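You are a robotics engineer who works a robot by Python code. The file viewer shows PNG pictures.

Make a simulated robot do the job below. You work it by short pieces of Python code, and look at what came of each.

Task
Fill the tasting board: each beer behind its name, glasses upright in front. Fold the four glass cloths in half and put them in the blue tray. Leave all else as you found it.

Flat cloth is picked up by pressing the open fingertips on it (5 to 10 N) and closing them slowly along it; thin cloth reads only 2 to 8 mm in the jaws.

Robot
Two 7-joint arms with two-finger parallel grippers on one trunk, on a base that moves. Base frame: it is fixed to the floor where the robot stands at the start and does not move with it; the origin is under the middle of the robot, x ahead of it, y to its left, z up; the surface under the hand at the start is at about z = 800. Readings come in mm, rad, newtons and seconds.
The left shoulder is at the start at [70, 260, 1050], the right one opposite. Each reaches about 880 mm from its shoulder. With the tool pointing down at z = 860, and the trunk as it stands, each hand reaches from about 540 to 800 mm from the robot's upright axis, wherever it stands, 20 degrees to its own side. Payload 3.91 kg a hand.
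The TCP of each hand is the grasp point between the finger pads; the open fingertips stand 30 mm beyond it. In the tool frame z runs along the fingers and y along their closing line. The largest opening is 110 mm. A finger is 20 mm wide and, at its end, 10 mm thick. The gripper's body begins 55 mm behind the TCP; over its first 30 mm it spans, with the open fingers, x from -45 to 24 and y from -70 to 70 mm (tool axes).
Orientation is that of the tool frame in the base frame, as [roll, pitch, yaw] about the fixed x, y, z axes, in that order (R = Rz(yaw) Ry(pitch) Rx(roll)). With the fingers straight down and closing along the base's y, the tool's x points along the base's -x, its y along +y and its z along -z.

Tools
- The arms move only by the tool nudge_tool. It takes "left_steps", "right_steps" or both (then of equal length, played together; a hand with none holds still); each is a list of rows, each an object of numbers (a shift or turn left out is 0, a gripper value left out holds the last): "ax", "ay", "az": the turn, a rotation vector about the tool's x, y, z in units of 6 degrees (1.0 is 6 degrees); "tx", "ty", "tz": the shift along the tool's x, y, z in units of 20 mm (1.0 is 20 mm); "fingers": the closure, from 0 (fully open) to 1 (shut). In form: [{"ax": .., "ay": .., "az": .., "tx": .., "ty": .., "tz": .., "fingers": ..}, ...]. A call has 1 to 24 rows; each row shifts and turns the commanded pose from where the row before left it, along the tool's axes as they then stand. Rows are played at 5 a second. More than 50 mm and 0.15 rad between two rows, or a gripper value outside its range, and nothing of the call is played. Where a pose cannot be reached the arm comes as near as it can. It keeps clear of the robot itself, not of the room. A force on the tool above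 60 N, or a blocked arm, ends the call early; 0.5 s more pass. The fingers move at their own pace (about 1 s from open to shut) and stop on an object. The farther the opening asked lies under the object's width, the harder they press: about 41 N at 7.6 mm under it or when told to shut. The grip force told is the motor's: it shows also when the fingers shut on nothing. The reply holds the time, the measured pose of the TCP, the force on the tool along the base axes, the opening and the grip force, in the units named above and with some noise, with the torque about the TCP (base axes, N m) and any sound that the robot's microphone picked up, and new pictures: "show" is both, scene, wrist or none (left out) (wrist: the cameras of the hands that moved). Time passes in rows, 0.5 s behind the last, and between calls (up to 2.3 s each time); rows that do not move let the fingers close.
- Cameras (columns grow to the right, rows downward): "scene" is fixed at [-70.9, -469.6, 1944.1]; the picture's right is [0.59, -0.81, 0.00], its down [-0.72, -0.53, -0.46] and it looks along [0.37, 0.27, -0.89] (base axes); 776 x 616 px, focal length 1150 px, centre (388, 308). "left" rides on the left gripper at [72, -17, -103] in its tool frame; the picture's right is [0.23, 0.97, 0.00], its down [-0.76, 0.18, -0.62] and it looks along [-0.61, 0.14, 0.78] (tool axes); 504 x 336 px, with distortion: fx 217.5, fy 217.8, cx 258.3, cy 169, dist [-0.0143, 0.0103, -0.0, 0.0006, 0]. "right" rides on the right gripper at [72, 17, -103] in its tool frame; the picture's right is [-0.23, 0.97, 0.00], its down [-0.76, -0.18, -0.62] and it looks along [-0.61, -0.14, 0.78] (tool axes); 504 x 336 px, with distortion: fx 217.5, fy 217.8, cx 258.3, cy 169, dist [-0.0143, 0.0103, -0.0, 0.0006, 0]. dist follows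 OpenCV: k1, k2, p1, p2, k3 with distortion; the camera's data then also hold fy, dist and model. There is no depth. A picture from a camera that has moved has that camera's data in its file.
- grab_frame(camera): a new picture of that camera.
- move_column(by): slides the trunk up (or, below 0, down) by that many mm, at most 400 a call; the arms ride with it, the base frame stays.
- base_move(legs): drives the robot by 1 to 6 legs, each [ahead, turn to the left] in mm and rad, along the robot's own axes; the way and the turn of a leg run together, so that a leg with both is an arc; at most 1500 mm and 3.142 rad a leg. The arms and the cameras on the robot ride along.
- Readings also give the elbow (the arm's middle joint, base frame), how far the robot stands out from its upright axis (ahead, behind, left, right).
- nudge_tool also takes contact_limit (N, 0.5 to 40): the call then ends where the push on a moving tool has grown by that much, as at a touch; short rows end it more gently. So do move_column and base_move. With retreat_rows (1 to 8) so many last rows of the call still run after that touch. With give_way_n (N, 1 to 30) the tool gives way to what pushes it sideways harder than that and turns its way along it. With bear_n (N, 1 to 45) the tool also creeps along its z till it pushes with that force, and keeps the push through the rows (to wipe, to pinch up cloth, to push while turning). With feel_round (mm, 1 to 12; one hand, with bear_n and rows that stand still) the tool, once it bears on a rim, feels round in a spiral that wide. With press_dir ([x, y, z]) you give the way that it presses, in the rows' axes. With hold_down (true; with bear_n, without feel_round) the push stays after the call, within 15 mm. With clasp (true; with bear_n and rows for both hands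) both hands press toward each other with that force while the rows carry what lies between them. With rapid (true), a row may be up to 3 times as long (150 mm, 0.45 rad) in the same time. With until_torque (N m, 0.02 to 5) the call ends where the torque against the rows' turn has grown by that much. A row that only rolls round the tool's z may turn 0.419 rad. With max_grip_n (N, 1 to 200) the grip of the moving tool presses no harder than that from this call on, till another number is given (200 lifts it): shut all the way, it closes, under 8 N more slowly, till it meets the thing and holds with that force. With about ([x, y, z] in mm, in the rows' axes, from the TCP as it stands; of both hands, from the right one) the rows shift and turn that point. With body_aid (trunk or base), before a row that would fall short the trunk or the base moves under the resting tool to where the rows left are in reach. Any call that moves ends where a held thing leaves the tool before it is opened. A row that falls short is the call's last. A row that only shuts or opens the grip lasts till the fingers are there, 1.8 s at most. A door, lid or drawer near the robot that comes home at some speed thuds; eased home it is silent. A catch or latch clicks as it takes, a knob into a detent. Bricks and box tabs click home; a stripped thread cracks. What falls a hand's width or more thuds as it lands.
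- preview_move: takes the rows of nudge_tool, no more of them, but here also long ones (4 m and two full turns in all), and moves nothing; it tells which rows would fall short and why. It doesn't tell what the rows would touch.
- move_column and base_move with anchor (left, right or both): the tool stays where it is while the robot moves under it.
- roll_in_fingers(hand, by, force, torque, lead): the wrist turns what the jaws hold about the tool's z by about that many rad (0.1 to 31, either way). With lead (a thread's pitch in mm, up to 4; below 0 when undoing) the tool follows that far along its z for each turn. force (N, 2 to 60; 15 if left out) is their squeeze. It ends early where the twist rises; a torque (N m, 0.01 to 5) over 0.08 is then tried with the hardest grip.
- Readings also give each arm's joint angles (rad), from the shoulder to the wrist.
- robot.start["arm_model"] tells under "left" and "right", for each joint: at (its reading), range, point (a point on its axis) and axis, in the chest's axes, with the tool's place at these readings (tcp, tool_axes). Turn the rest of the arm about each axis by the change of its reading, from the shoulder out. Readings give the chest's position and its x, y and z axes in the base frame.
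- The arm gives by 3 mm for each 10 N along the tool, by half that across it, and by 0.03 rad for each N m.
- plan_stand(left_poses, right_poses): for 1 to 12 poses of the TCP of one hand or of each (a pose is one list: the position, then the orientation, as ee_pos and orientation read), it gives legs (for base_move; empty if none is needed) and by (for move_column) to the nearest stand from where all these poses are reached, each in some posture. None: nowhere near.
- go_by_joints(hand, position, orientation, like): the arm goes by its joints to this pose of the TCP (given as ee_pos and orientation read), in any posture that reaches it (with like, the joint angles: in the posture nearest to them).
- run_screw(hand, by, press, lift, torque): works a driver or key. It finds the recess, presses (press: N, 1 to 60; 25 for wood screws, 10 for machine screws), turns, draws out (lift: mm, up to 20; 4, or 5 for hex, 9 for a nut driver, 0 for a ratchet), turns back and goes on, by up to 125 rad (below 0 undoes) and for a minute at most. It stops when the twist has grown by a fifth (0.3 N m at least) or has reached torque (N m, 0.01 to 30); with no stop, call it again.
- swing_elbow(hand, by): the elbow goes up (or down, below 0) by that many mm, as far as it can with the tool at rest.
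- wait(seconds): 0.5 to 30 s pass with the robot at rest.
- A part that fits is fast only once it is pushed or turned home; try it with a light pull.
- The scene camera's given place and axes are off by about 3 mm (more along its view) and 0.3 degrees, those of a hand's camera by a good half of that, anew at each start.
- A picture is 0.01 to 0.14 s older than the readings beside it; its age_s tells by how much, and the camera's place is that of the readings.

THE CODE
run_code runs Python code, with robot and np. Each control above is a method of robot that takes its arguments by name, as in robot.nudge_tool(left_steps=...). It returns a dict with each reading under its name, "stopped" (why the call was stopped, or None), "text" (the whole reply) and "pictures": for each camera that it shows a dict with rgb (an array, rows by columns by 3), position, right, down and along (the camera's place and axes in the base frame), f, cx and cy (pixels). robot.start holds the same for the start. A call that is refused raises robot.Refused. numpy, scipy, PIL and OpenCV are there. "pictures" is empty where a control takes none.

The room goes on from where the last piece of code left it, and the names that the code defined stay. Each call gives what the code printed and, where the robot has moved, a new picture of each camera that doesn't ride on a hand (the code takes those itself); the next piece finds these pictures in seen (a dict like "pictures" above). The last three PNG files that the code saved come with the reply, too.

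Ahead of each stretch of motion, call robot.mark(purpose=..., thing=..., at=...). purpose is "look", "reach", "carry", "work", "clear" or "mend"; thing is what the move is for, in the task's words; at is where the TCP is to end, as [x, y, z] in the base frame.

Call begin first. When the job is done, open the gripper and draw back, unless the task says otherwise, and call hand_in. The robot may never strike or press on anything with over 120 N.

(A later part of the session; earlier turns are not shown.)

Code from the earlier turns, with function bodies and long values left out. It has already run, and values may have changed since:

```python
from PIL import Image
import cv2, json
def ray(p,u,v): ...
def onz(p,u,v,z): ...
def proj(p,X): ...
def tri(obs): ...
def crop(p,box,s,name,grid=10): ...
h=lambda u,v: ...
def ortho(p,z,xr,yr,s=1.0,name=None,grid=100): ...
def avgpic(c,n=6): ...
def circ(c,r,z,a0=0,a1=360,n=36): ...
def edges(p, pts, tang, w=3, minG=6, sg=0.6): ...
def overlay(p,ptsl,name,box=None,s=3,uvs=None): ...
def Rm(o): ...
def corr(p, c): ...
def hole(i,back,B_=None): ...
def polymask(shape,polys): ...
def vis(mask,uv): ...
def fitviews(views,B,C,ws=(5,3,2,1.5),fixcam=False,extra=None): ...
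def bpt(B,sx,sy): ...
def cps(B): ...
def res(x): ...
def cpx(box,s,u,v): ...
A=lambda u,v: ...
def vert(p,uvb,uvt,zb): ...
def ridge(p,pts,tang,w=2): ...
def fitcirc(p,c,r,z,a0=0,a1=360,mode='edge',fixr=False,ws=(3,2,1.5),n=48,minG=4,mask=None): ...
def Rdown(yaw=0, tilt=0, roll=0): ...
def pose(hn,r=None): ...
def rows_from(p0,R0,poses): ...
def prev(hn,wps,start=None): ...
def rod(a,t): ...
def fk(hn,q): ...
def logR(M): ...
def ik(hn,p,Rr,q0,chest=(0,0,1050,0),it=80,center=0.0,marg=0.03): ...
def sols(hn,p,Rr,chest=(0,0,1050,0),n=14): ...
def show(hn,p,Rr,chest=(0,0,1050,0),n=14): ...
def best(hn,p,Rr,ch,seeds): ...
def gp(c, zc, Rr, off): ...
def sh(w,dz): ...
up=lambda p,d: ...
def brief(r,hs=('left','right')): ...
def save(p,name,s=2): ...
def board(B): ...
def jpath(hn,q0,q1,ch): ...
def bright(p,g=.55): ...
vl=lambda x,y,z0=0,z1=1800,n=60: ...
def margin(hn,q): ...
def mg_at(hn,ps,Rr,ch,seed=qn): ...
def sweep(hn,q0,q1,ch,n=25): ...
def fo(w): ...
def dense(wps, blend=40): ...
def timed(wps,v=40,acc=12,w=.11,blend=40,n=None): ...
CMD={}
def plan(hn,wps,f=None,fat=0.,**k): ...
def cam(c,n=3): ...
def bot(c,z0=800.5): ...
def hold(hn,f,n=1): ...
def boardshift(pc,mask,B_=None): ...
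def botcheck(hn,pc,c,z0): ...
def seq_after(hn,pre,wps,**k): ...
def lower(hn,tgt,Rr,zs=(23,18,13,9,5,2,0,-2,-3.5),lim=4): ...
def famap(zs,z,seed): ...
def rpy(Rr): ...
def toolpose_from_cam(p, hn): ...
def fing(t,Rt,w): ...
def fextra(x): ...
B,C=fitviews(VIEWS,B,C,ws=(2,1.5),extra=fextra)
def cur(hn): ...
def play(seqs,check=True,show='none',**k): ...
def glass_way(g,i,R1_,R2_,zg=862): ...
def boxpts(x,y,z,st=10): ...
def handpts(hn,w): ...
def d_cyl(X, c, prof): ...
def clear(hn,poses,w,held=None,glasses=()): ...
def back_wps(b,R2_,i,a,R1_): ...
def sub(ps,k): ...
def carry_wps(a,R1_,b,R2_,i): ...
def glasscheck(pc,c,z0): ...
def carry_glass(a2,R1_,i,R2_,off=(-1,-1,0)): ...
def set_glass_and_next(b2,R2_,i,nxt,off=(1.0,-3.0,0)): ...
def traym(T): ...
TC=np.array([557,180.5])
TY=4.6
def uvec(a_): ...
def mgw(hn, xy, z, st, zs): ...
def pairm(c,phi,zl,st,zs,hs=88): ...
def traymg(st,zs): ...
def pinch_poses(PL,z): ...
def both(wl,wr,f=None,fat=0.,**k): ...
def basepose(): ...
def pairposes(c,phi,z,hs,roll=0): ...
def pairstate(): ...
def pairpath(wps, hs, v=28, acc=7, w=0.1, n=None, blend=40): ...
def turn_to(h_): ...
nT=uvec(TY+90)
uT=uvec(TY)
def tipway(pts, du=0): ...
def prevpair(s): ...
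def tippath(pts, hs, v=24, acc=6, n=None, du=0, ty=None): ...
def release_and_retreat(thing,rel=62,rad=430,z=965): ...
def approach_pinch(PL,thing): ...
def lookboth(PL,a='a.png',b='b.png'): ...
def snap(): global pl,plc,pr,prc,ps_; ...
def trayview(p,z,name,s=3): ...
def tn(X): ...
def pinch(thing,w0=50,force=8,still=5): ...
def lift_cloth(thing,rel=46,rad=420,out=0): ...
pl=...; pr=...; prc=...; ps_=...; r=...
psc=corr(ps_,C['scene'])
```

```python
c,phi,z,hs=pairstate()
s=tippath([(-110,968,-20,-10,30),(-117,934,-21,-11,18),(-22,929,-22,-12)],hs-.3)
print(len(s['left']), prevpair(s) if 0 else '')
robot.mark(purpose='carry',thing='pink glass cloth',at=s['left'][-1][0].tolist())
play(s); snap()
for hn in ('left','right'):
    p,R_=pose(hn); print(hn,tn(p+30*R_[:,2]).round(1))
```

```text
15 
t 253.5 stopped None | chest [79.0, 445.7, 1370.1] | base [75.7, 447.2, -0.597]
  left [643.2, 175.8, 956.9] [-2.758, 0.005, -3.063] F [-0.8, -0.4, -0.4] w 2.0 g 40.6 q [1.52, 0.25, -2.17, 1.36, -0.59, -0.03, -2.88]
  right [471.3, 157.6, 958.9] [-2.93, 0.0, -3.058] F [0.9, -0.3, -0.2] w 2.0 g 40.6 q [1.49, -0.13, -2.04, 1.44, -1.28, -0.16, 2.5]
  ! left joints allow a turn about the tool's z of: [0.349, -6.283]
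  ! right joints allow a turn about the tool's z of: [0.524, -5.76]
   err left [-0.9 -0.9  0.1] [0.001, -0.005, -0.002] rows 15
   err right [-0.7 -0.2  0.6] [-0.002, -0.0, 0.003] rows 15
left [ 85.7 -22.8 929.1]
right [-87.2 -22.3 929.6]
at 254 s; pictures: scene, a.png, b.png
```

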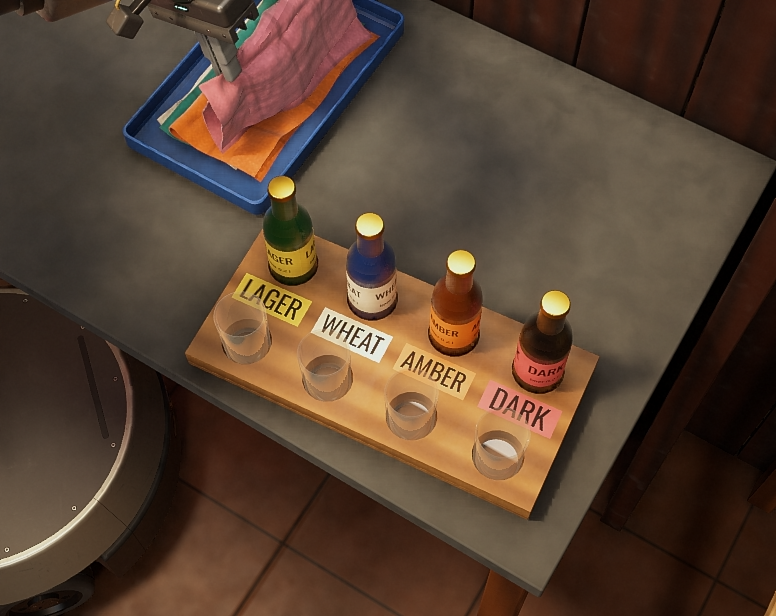

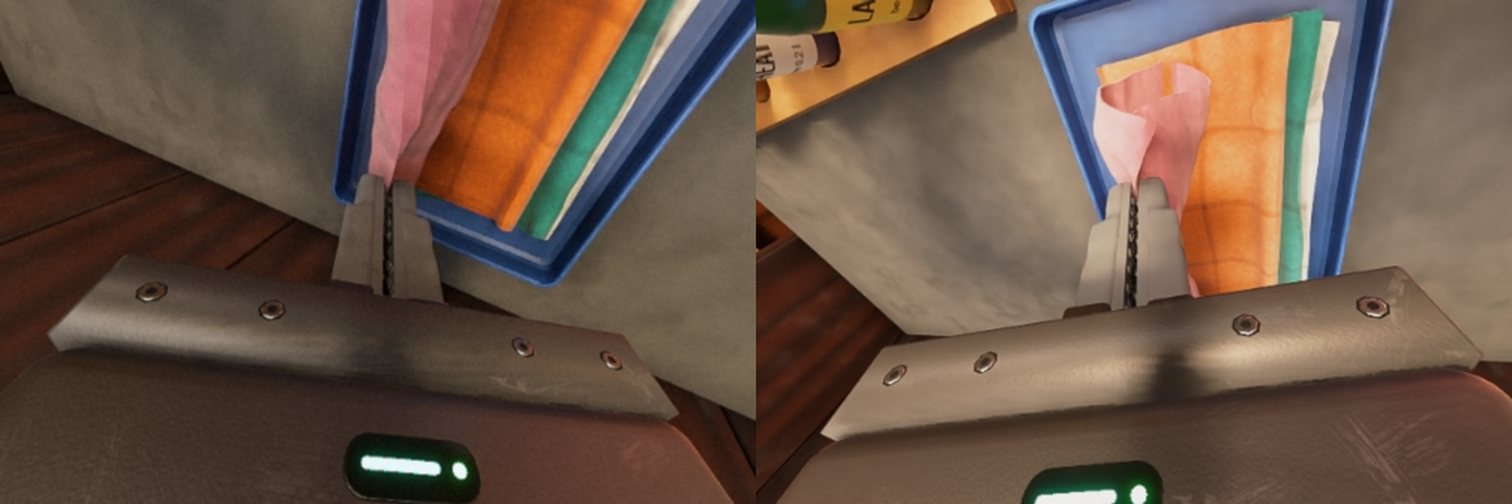

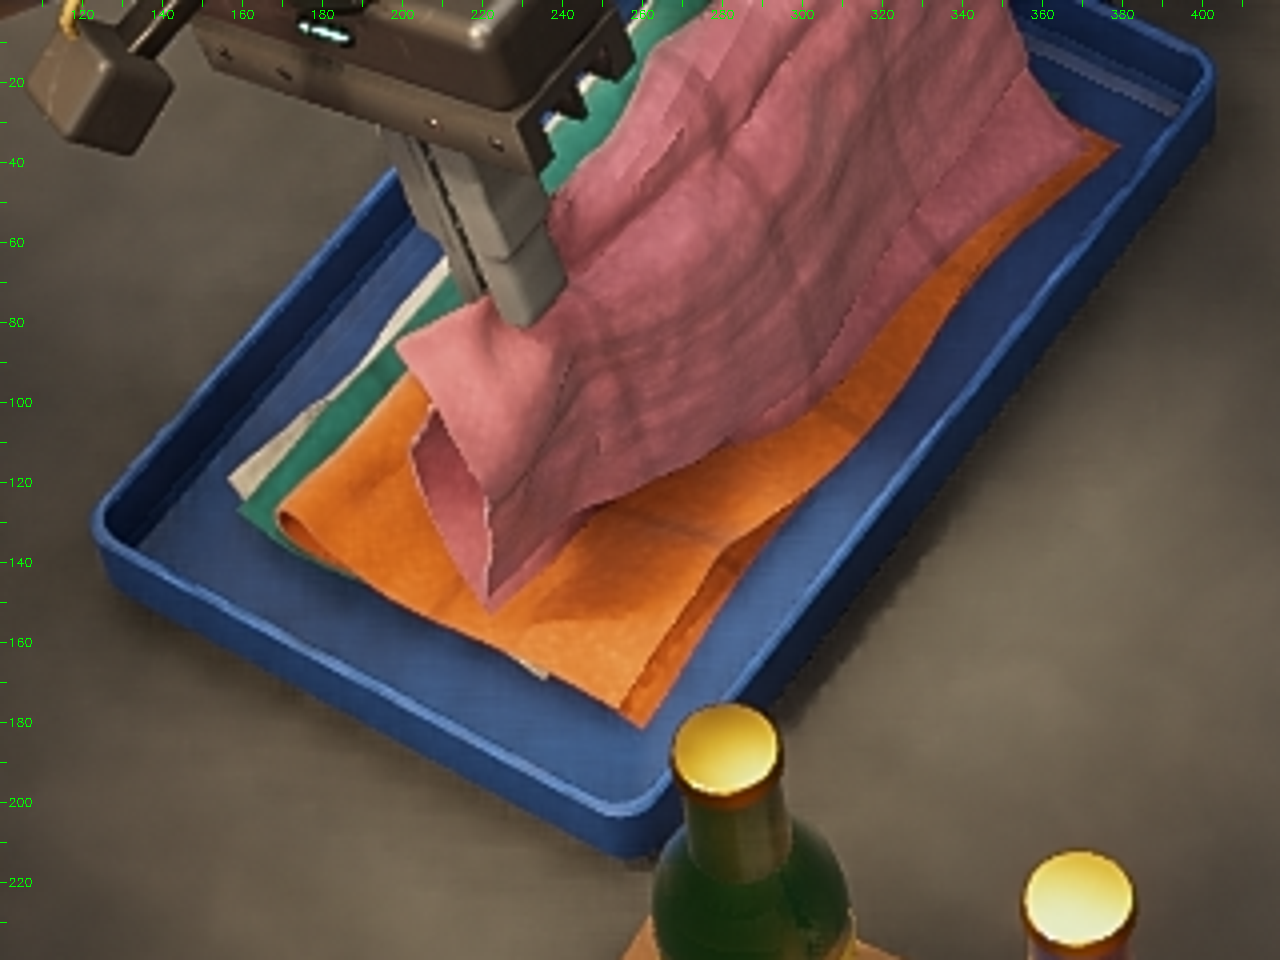

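```python
psc=corr(ps_,C['scene'])
for nm,uv,z in (('bot far',(1088,148),815),('bot mid',(905,300),815),('bot',(810,410),817),('bot',(585,518),820),('bot near',(492,613),820),('top near',(490,598),830),('top far',(1030,70),830),('top mid',(920,205),830),('top',(840,330),830),('top',(740,435),830),('top',(600,505),830)):
    X=onz(psc,*cpx((100,0),4,*uv),z); print(nm,tn(X).round(1))
crop(pr,(200,20,360,200),6,'a.png'); crop(pl,(200,0,360,140),7,'b.png'); crop(ps_,(180,70,300,180),9,'c.png')
```

```text
bot far [122.3 -73.1 815. ]
bot mid [ 42.5 -56.9 815. ]
bot [ -8.7 -56.1 817. ]
bot [-78.6 -22.6 820. ]
bot near [-120.9  -18.8  820. ]
top near [-121.9  -20.4  830. ]
top far [128.5 -48.2 830. ]
top mid [ 65.8 -48.  830. ]
top [ 13.1 -53.6 830. ]
top [-35.  -49.7 830. ]
top [-77.8 -28.8 830. ]
at 254 s; pictures: a.png, b.png, c.png
```

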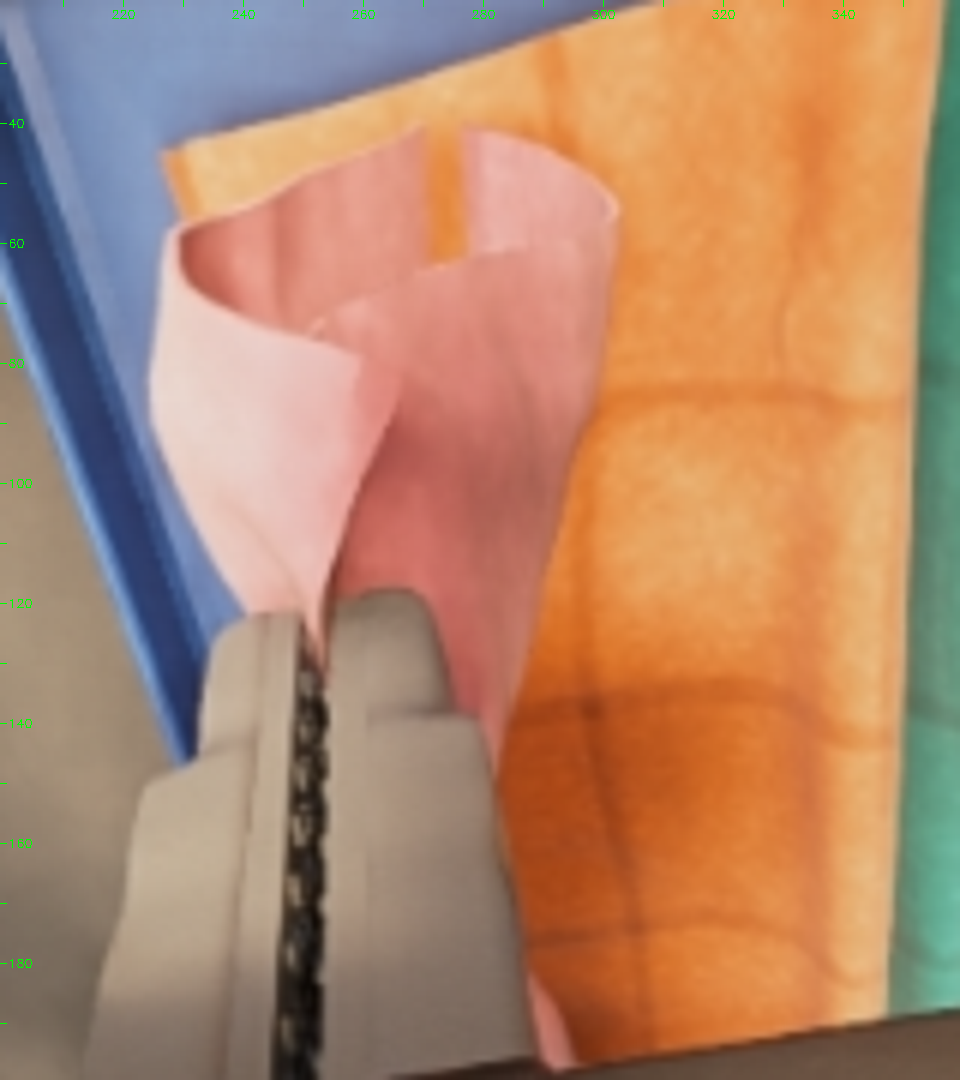

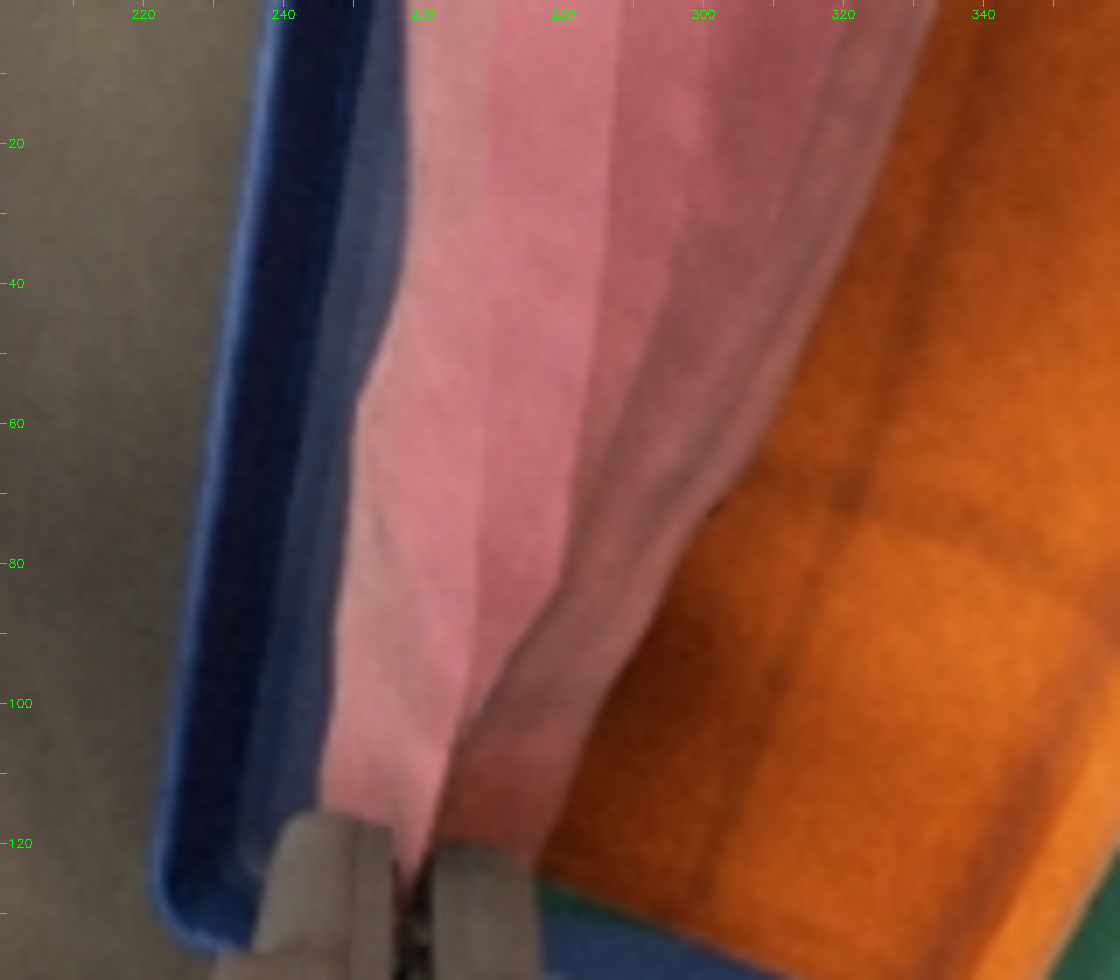

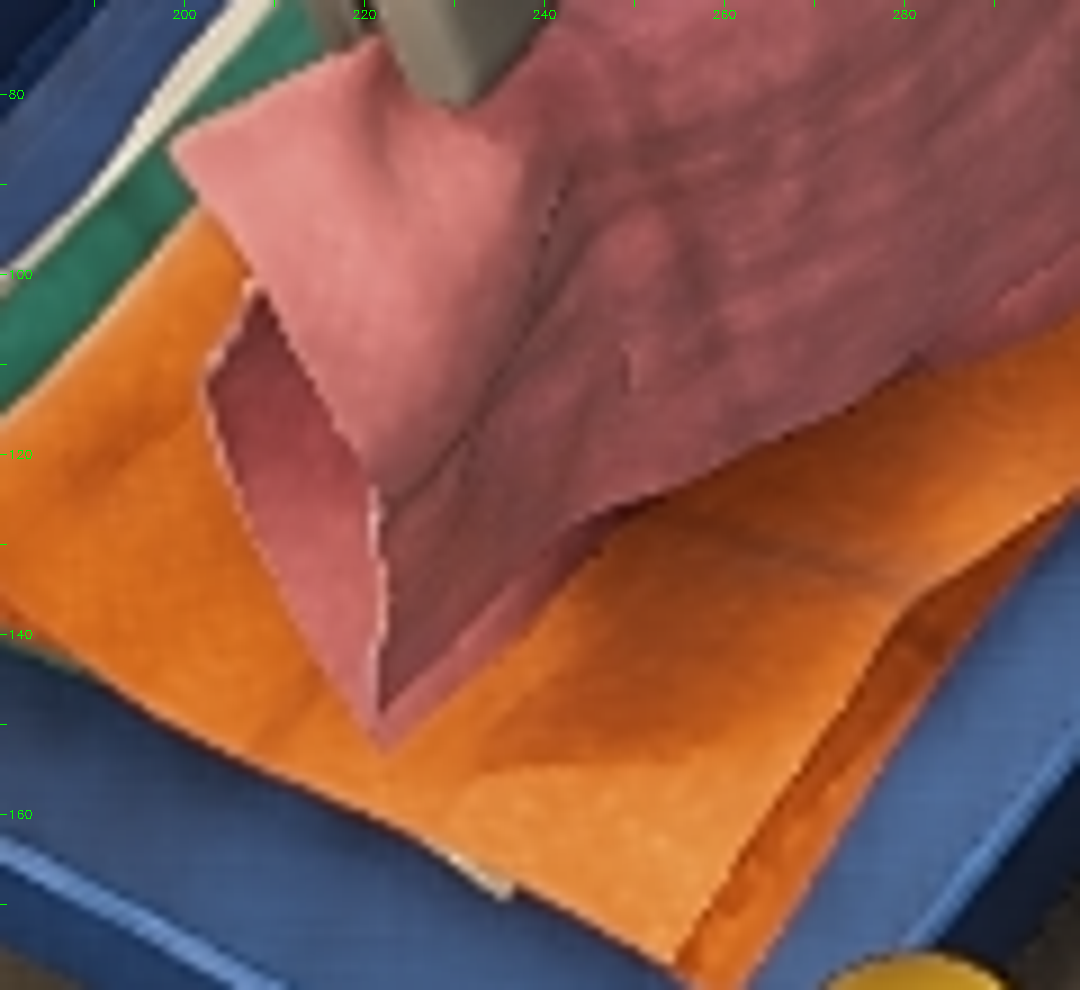

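```python
for a,b in (((378,712),(422,127)),((385,752),(466,127))):
    X,e=tri([(psc,*cpx((180,70),9,*a)),(prc,*cpx((200,20),6,*b))]); print(a,b,e,tn(X).round(1))
def tippath2(pts,L=173.,v=20,acc=5,n=None,du=0):
    # pts: (nl,zl,nr,zr,roll left,roll right[,blend]); tips keep spacing L
    tips={hn:cur(hn)[0]+30*cur(hn)[1][:,2] for hn in ('left','right')}
    W={hn:[(tips[hn],cur(hn)[1])] for hn in tips}
    for x in pts:
        h=np.sqrt(L*L-(x[0]-x[2])**2-(x[1]-x[3])**2)/2
        W['left'].append((np.array([*(TC+x[0]*nT+(du+h)*uT),x[1]]),Rdown(TY,0,x[4]),*x[6:]))
        W['right'].append((np.array([*(TC+x[2]*nT+(du-h)*uT),x[3]]),Rdown(TY,0,x[5]),*x[6:]))
    if n is None: n=max(len(timed(W[hn],v=v,acc=acc)[0]) for hn in W)
    return {hn:[(p_-30*R_[:,2],R_,None) for p_,R_ in timed(W[hn],v=v,acc=acc,n=n)[0]] for hn in W}
s=tippath2([(-45,932,-48,948,-21,-11,12),(-68,932,-80,949,-20,-10)],v=14,acc=4)
for a,b in zip(s['left'],s['right']):
    ta,tb=a[0]+30*a[1][:,2],b[0]+30*b[1][:,2]; print(tn(ta).round(0),tn(tb).round(0),round(np.linalg.norm(ta-tb),1))
```

```text
(378, 712) (422, 127) [0.2, 0.2] [-123.4  -21.   833.2]
(385, 752) (466, 127) [0.1, 0.1] [-119.7  -17.1  816.9]
[ 87. -25. 929.] [-87. -25. 931.] 173.0
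[ 86. -29. 930.] [-86. -30. 935.] 172.9
[ 86. -36. 931.] [-86. -38. 941.] 172.9
[ 86. -45. 932.] [-86. -48. 946.] 172.9
[ 86. -54. 932.] [-86. -60. 948.] 173.0
[ 86. -61. 932.] [-86. -70. 949.] 173.0
[ 86. -65. 932.] [-86. -77. 949.] 173.0
[ 86. -68. 932.] [-86. -80. 949.] 173.0
at 254 s; pictures: none, as the robot has not moved
```

```python
robot.mark(purpose='carry',thing='pink glass cloth',at=s['left'][-1][0].tolist())
play(s); snap(); psc=corr(ps_,C['scene'])
crop(pr,(200,10,360,190),6,'c.png')
for hn in ('left','right'):
    p,R_=pose(hn); print(hn,tn(p+30*R_[:,2]).round(1))
```

```text
t 256.1 stopped None | chest [79.2, 445.7, 1370.8] | base [75.7, 447.2, -0.597]
  left [647.3, 129.4, 959.9] [-2.796, 0.0, -3.061] F [-0.9, -0.1, -0.1] w 2.0 g 41.3 q [1.51, 0.1, -2.17, 1.13, -0.65, 0.11, -2.88]
  right [477.1, 98.2, 978.1] [-2.964, 0.004, -3.065] F [0.7, -0.2, -0.4] w 2.0 g 40.9 q [1.54, -0.0, -2.04, 1.45, -1.23, -0.1, 2.37]
  ! left joints allow a turn about the tool's z of: [0.349, -6.283]
  ! right joints allow a turn about the tool's z of: [0.698, -5.585]
   err left [ 0.1 -0.4 -0.3] [0.003, 0.0, 0.0] rows 8
   err right [-0.3 -0.9 -0.4] [-0.003, -0.004, -0.004] rows 8
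left [ 85.9 -68.3 931.7]
right [-86.1 -80.9 948.6]
at 257 s; pictures: scene, a.png, b.png, c.png
```

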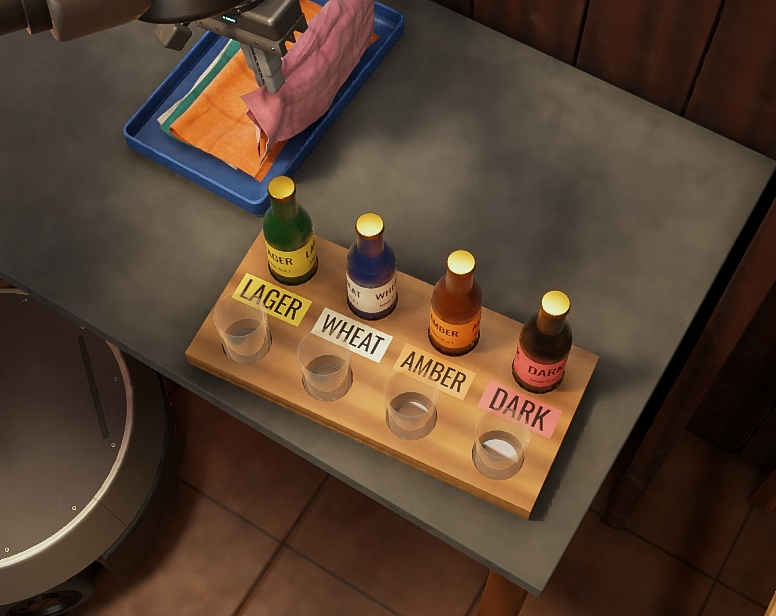

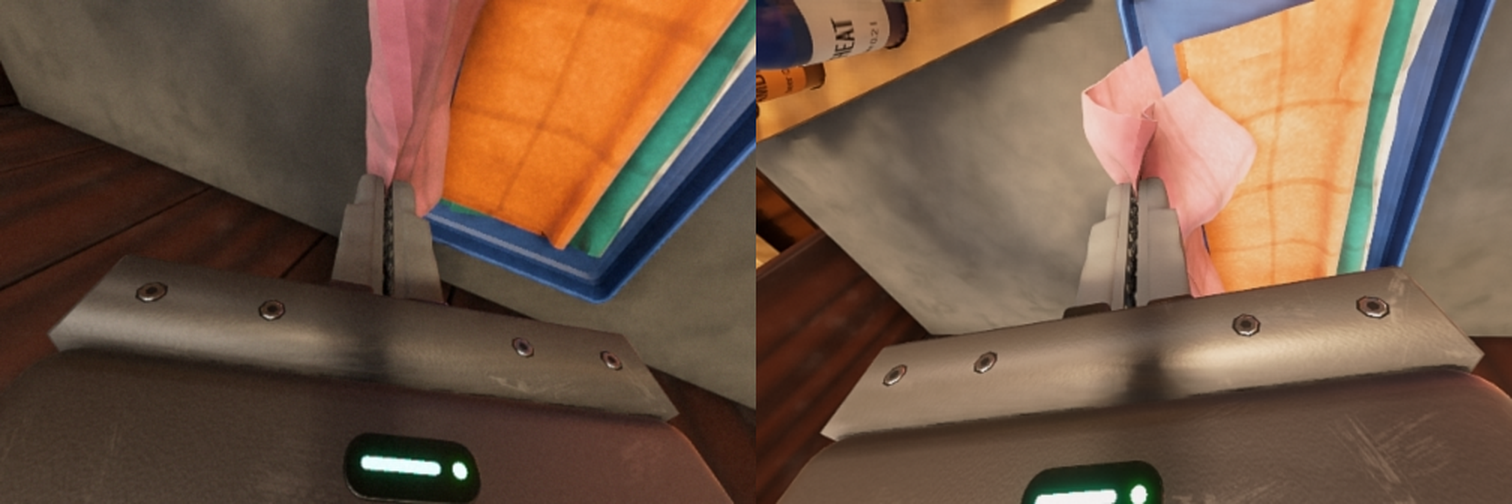

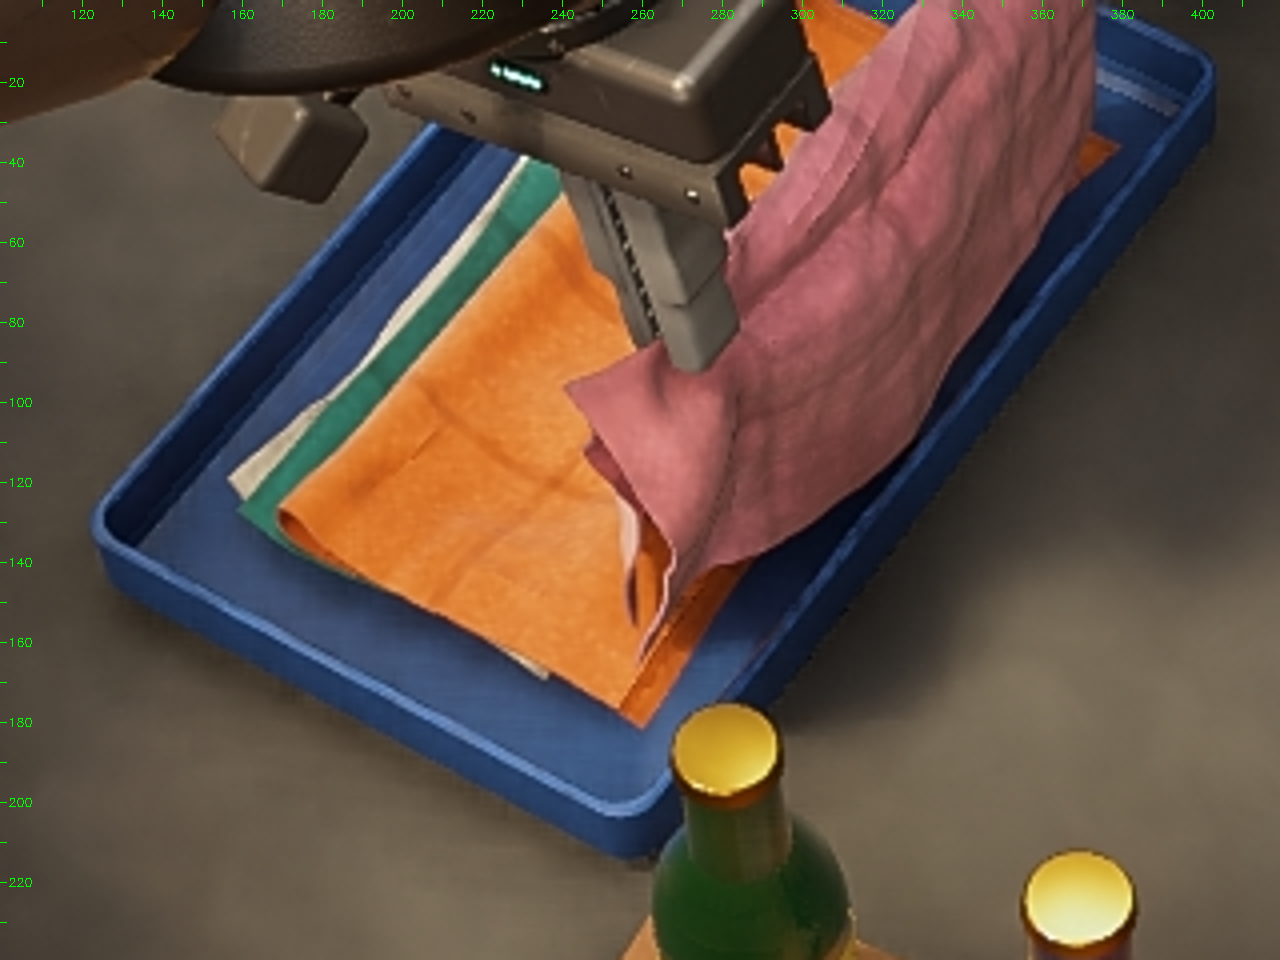

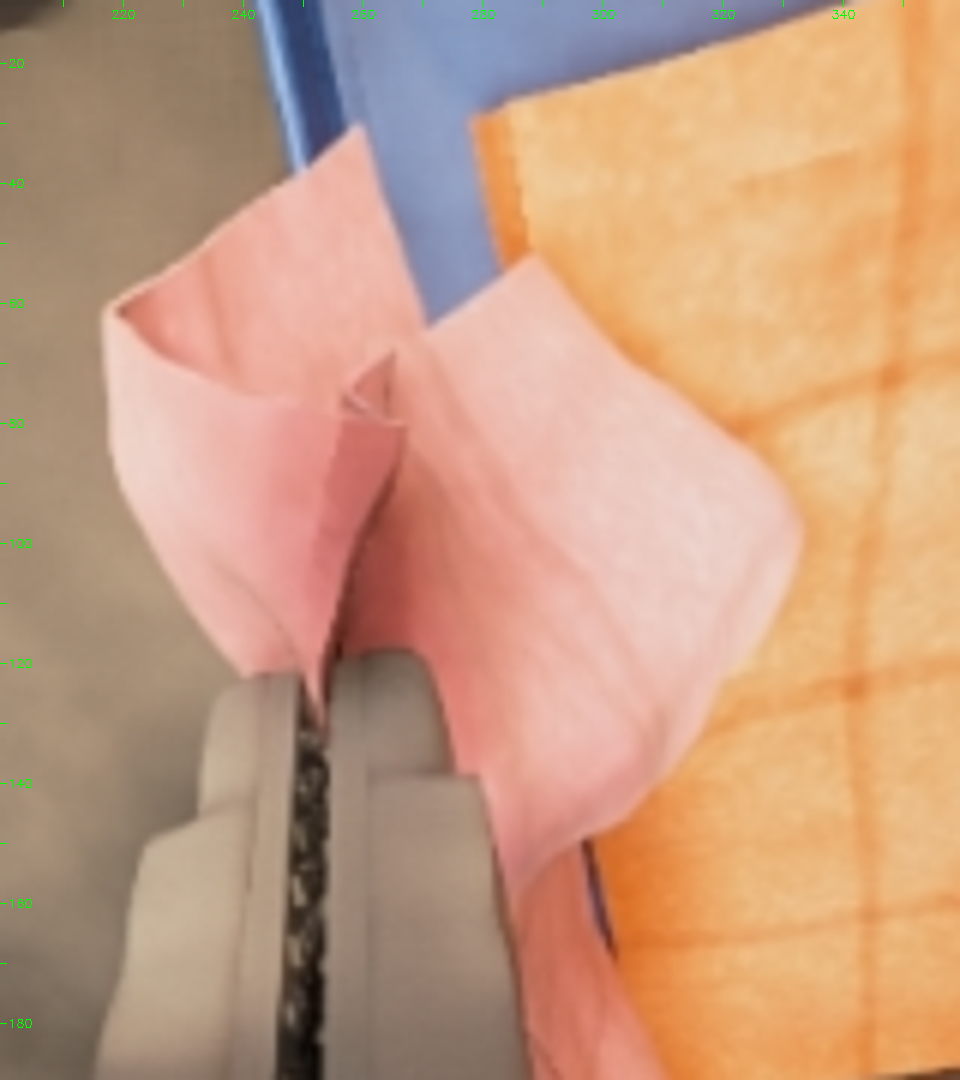

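```python
s=tippath2([(-128,950,-128,952,-20,-10,14),(-133,926,-133,926,-21,-11,14),(-45,906,-45,905,-23,-13),(8,899,10,897,-23,-13)],v=22,acc=6)
for a,b in zip(s['left'],s['right']):
    ta,tb=a[0]+30*a[1][:,2],b[0]+30*b[1][:,2]; print(tn(ta).round(0),tn(tb).round(0),round(np.linalg.norm(ta-tb),1))
print(tn([367,-10,983]))
for x in s['right'][2:8]:
    pts=np.array([x[0]+x[1]@np.array(q) for q in ([72,17,-103],[95,17,-85],[24,70,-55],[24,-70,-55],[-45,70,-55],[-45,-70,-55])]); print([tn(q).round(0).tolist() for q in pts[:4]])
```

```text
[ 86. -72. 933.] [-86. -84. 949.] 173.0
[ 86. -82. 936.] [-86. -93. 950.] 173.0
[ 86. -96. 940.] [ -86. -107.  951.] 173.1
[  86. -115.  946.] [ -86. -125.  948.] 173.2
[  86. -130.  938.] [ -86. -130.  930.] 173.2
[  86. -120.  923.] [ -86. -113.  921.] 173.2
[  86. -100.  919.] [-86. -94. 917.] 173.1
[ 86. -80. 914.] [-86. -74. 912.] 173.1
[ 86. -60. 910.] [-86. -55. 908.] 173.1
[ 86. -40. 906.] [-86. -36. 904.] 173.1
[ 86. -21. 903.] [-86. -17. 901.] 173.0
[ 86.  -6. 901.] [-86.  -3. 899.] 173.0
[ 86.   4. 900.] [-86.   6. 898.] 173.0
[ 86.   8. 899.] [-86.  10. 897.] 173.0
[-204.7 -174.6  983. ]
[[-158.0, -68.0, 1079.0], [-181.0, -71.0, 1061.0], [-110.0, -24.0, 1022.0], [-110.0, -162.0, 1047.0]]
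[[-158.0, -85.0, 1076.0], [-181.0, -89.0, 1059.0], [-110.0, -42.0, 1020.0], [-110.0, -179.0, 1044.0]]
[[-158.0, -88.0, 1058.0], [-181.0, -92.0, 1040.0], [-110.0, -45.0, 1000.0], [-110.0, -183.0, 1027.0]]
[[-158.0, -70.0, 1048.0], [-181.0, -74.0, 1031.0], [-110.0, -28.0, 991.0], [-110.0, -165.0, 1018.0]]
[[-158.0, -50.0, 1043.0], [-181.0, -53.0, 1026.0], [-110.0, -8.0, 985.0], [-110.0, -145.0, 1014.0]]
[[-158.0, -29.0, 1038.0], [-181.0, -33.0, 1021.0], [-110.0, 12.0, 980.0], [-110.0, -125.0, 1010.0]]
at 257 s; pictures: none, as the robot has not moved
```

```python
T={}
for hn in ('left','right'):
    p,R_=pose(hn); T[hn]=tn(p+30*R_[:,2]); print(hn,T[hn].round(1))
assert abs(T['left'][1]+68)<3 and abs(T['right'][1]+81)<3
s=tippath2([(-128,950,-128,952,-20,-10,14),(-133,926,-133,926,-21,-11,14),(-45,906,-45,905,-23,-13),(8,899,10,897,-23,-13)],v=20,acc=5)
robot.mark(purpose='mend',thing='pink glass cloth',at=s['left'][-1][0].tolist())
play(s); snap(); psc=corr(ps_,C['scene'])
crop(pr,(150,0,330,180),6,'c.png')
for hn in ('left','right'):
    p,R_=pose(hn); print(hn,tn(p+30*R_[:,2]).round(1))
```

```text
left [ 85.9 -68.3 931.7]
right [-86.1 -80.9 948.6]
t 260.4 stopped None | chest [79.2, 446.2, 1370.5] | base [75.7, 447.2, -0.597]
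  left [640.9, 206.8, 927.0] [-2.74, 0.003, -3.06] F [-0.8, -0.3, -0.3] w 2.0 g 40.8 q [1.48, 0.31, -2.2, 1.42, -0.51, -0.1, -2.92]
  right [468.9, 190.1, 926.5] [-2.916, -0.002, -3.06] F [1.0, -0.3, -0.2] w 2.0 g 41.4 q [1.4, -0.22, -2.06, 1.36, -1.28, -0.2, 2.52]
  ! left joints allow a turn about the tool's z of: [0.175, -6.283]
  ! right joints allow a turn about the tool's z of: [0.524, -5.76]
   err left [-0.7 -0.3  0.4] [0.0, -0.003, 0.001] rows 15
   err right [-0.5 -0.2  0.3] [0.001, 0.002, 0.001] rows 15
left [ 85.8   7.8 899.4]
right [-87.1   9.9 897.3]
at 260 s; pictures: scene, a.png, b.png, c.png
```

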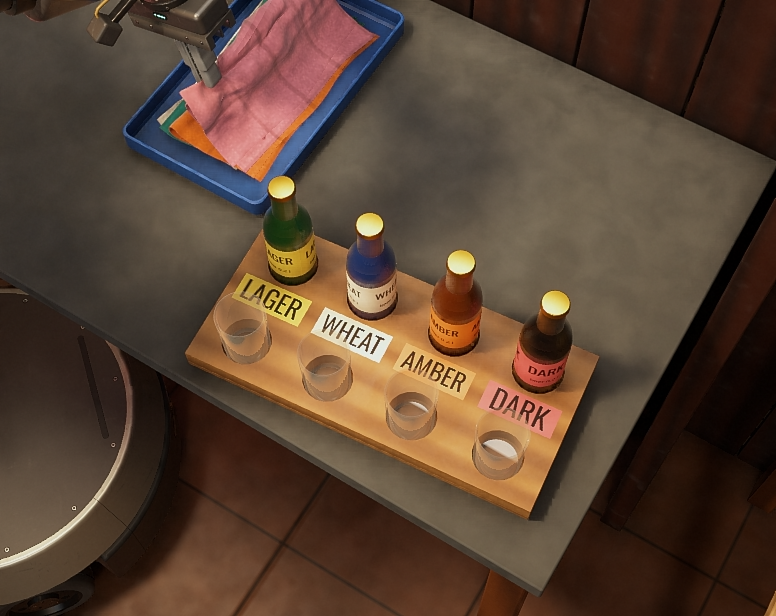

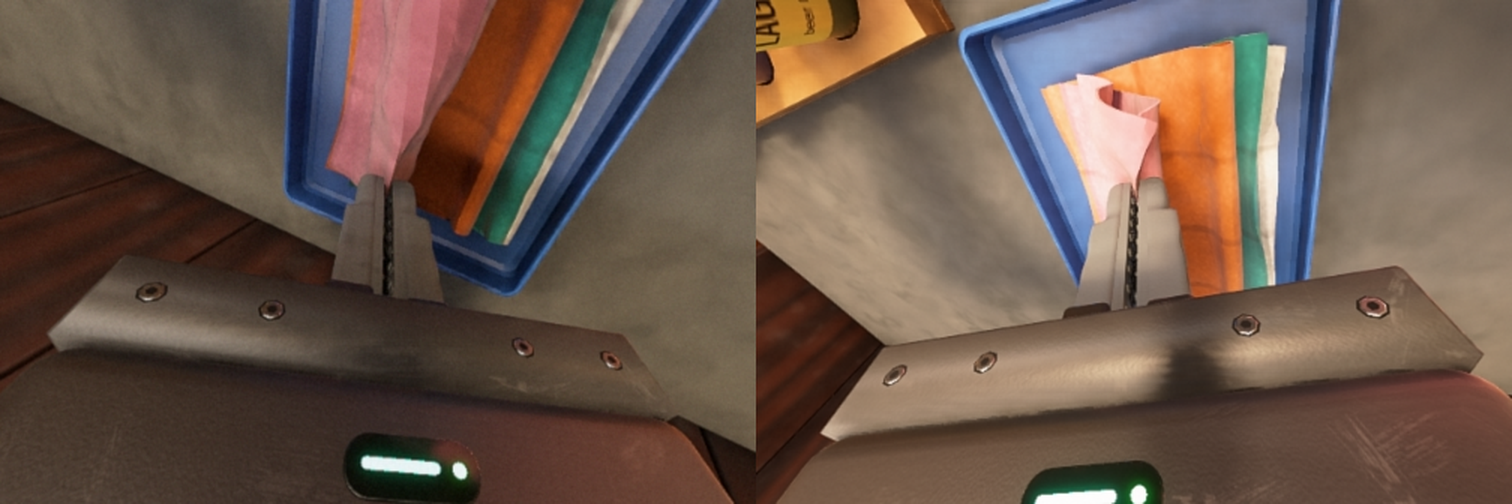

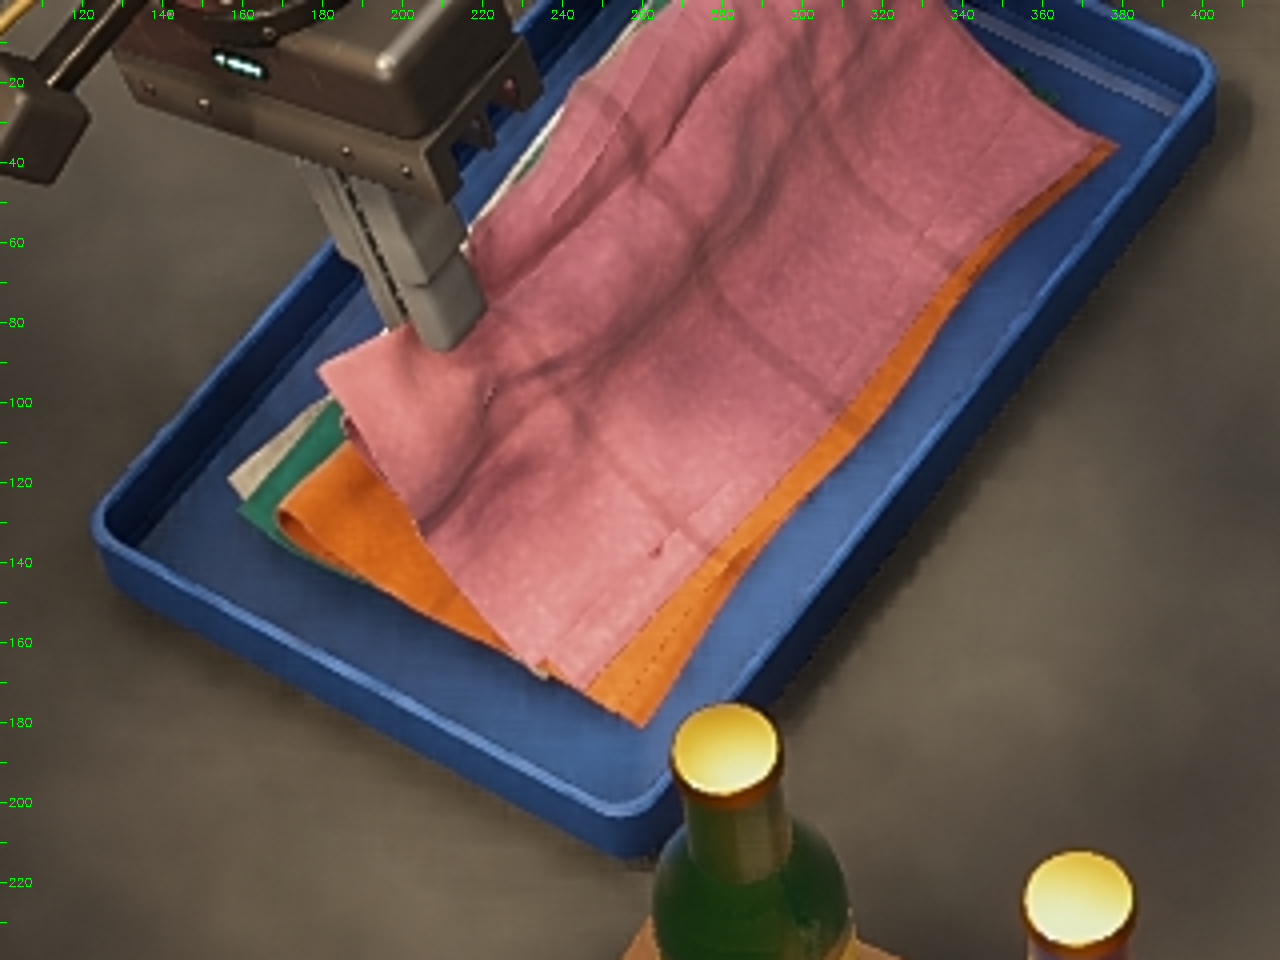

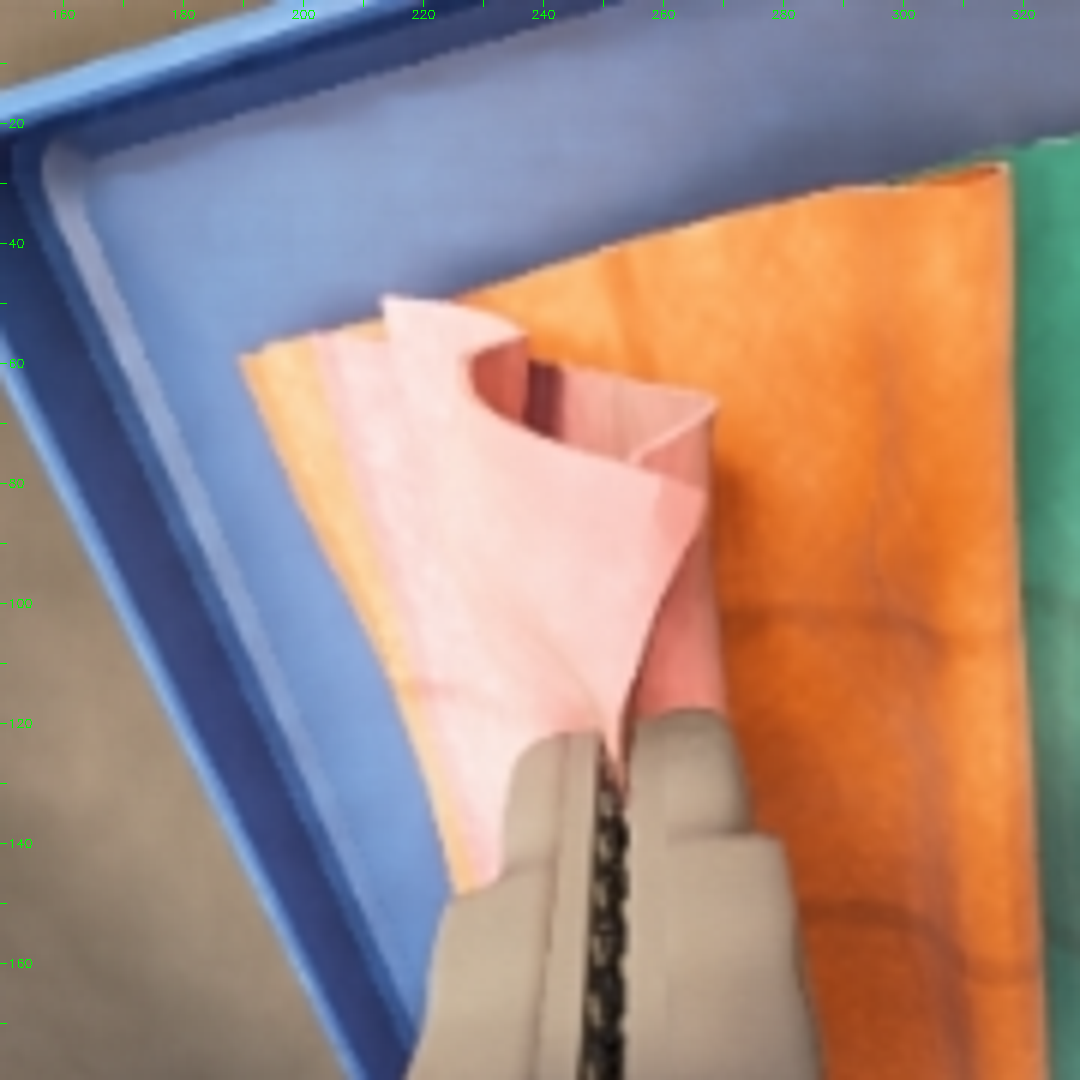

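```python
for nm,uv,z in (('bot far',(1100,143),813),('bot',(960,265),814),('bot',(830,415),815),('bot',(720,553),815),('bot near',(585,690),815),('top near',(537,678),821),('top',(690,520),819),('top',(800,380),819),('top',(925,220),819),('top far',(1018,110),819)):
    X=onz(psc,*cpx((100,0),4,*uv),z); print(nm,tn(X).round(1))
for a,b in (((537,678),(383,297)),((585,690),(310,333))):
    X,e=tri([(psc,*cpx((100,0),4,*a)),(prc,*cpx((150,0),6,*b))]); print(a,b,e,tn(X).round(1))
o=trayview(psc,817,None); g=o.astype('f4'); g=np.clip(g+2.0*(g-cv2.GaussianBlur(g,(0,0),5)),0,255); Image.fromarray(g.astype('u1')).save('a.png')
crop(pl,(190,0,350,140),7,'b.png')
```

```text
bot far [127.4 -74.3 813. ]
bot [ 63.3 -63.5 814. ]
bot [ -5.9 -61.4 815. ]
bot [-65.3 -61.5 815. ]
bot near [-126.3  -55.2  815. ]
top near [-133.2  -43.8  821. ]
top [-62.3 -49.1 819. ]
top [ -2.1 -48.3 819. ]
top [ 69.1 -47.1 819. ]
top far [120.8 -48.2 819. ]
(537, 678) (383, 297) [0.1, 0.1] [-129.8  -40.5  814.3]
(585, 690) (310, 333) [0.6, 0.6] [-126.7  -54.9  814.4]
at 260 s; pictures: a.png, b.png
```

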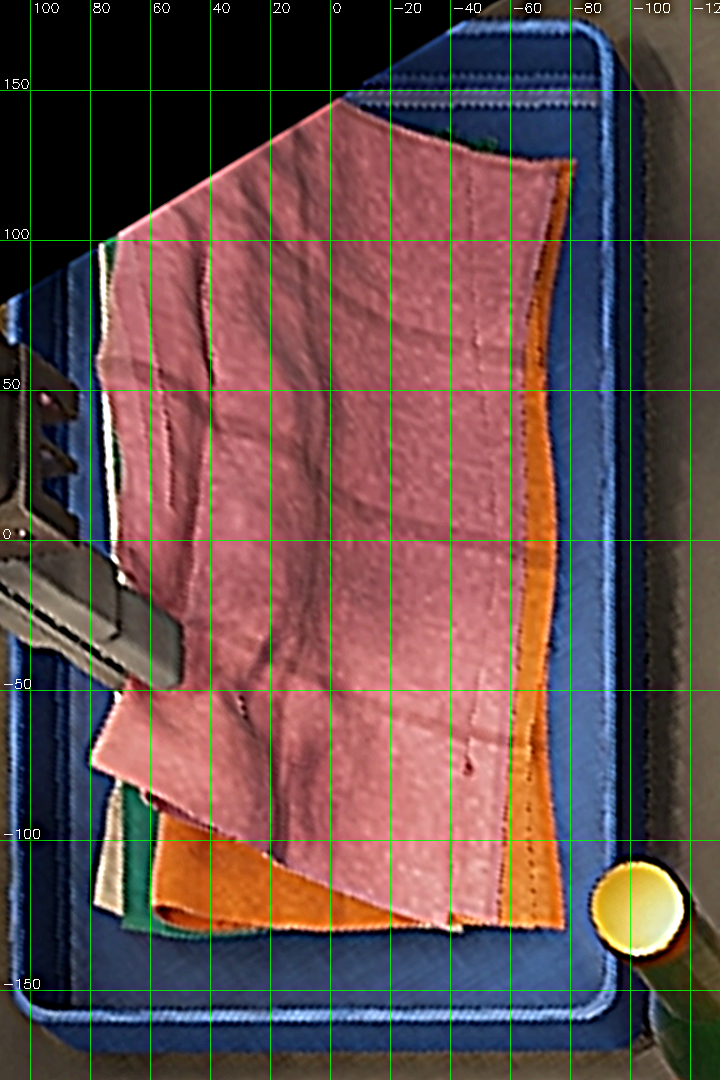

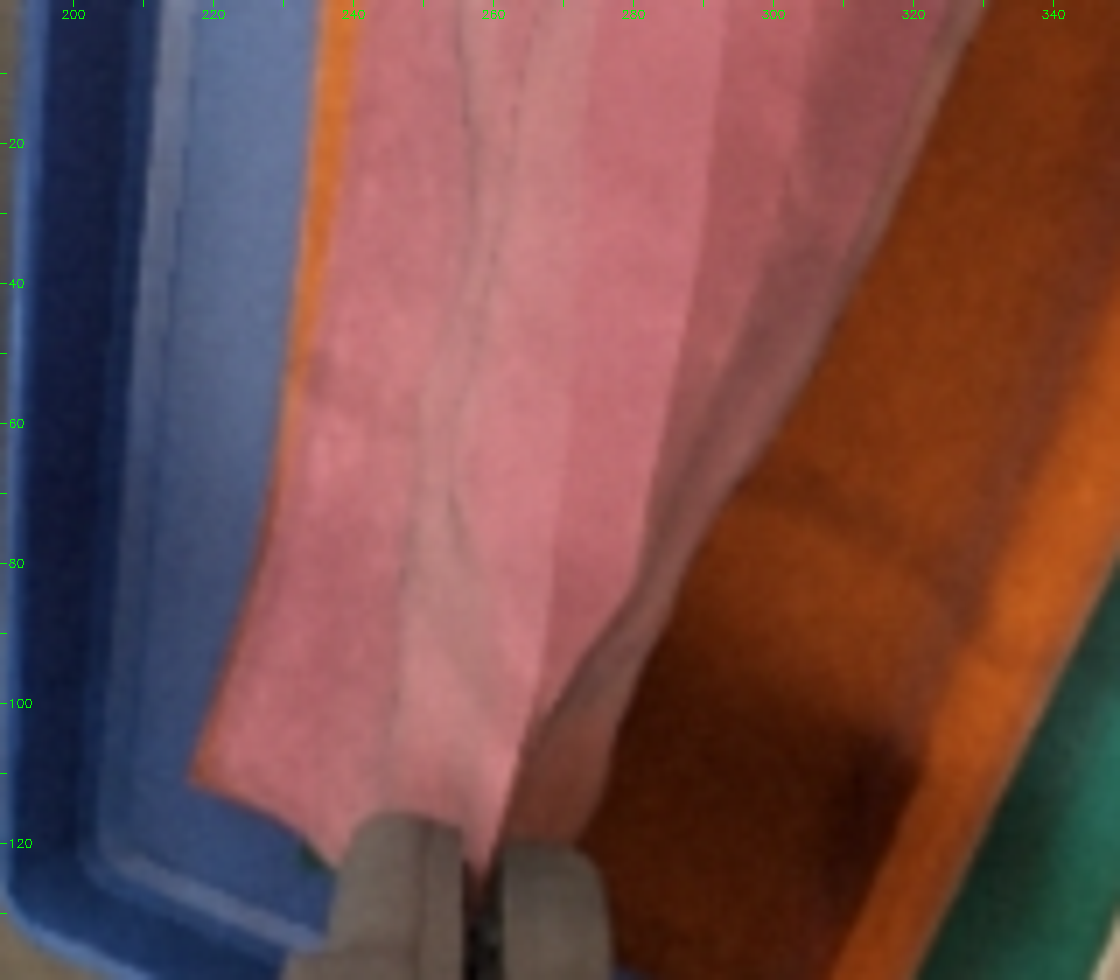

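```python
s=tippath2([(-30,917,-26,914,-22,-12,20),(-66,923,-61,920,-20,-10)],v=16,acc=5)
for a,b in zip(s['left'],s['right']):
    ta,tb=a[0]+30*a[1][:,2],b[0]+30*b[1][:,2]; print(tn(ta).round(0),tn(tb).round(0),round(np.linalg.norm(ta-tb),1))
robot.mark(purpose='work',thing='pink glass cloth',at=s['left'][-1][0].tolist())
play(s); snap(); psc=corr(ps_,C['scene'])
crop(pr,(190,0,370,180),6,'c.png')
for hn in ('left','right'):
    p,R_=pose(hn); print(hn,tn(p+30*R_[:,2]).round(1))
```

```text
[ 86.   4. 901.] [-86.   7. 899.] 173.0
[ 86.  -3. 904.] [-86.  -0. 902.] 173.0
[ 86. -14. 909.] [-86. -11. 907.] 173.0
[ 86. -28. 915.] [-86. -24. 912.] 173.0
[ 86. -42. 919.] [-86. -38. 916.] 173.0
[ 86. -54. 921.] [-86. -50. 918.] 173.0
[ 86. -62. 922.] [-86. -57. 919.] 173.0
[ 86. -66. 923.] [-86. -61. 920.] 173.0
t 262.4 stopped None | chest [79.3, 446.2, 1370.5] | base [75.7, 447.2, -0.597]
  left [647.5, 131.3, 951.0] [-2.789, 0.002, -3.06] F [-0.7, -0.2, -0.3] w 2.0 g 40.9 q [1.49, 0.1, -2.18, 1.12, -0.63, 0.1, -2.88]
  right [475.1, 117.9, 949.8] [-2.965, 0.0, -3.06] F [0.6, -0.2, -0.6] w 2.0 g 41.3 q [1.48, -0.04, -2.05, 1.41, -1.22, -0.14, 2.38]
  ! left joints allow a turn about the tool's z of: [0.349, -6.283]
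  ! right joints allow a turn about the tool's z of: [0.698, -5.585]
   err left [-0.1 -0.6 -0.2] [-0.003, -0.002, 0.001] rows 8
   err right [-0.2 -0.1  0.3] [-0.002, -0.0, 0.001] rows 8
left [ 86.3 -66.7 922.8]
right [-86.6 -61.1 920.3]
at 263 s; pictures: scene, a.png, b.png, c.png
```

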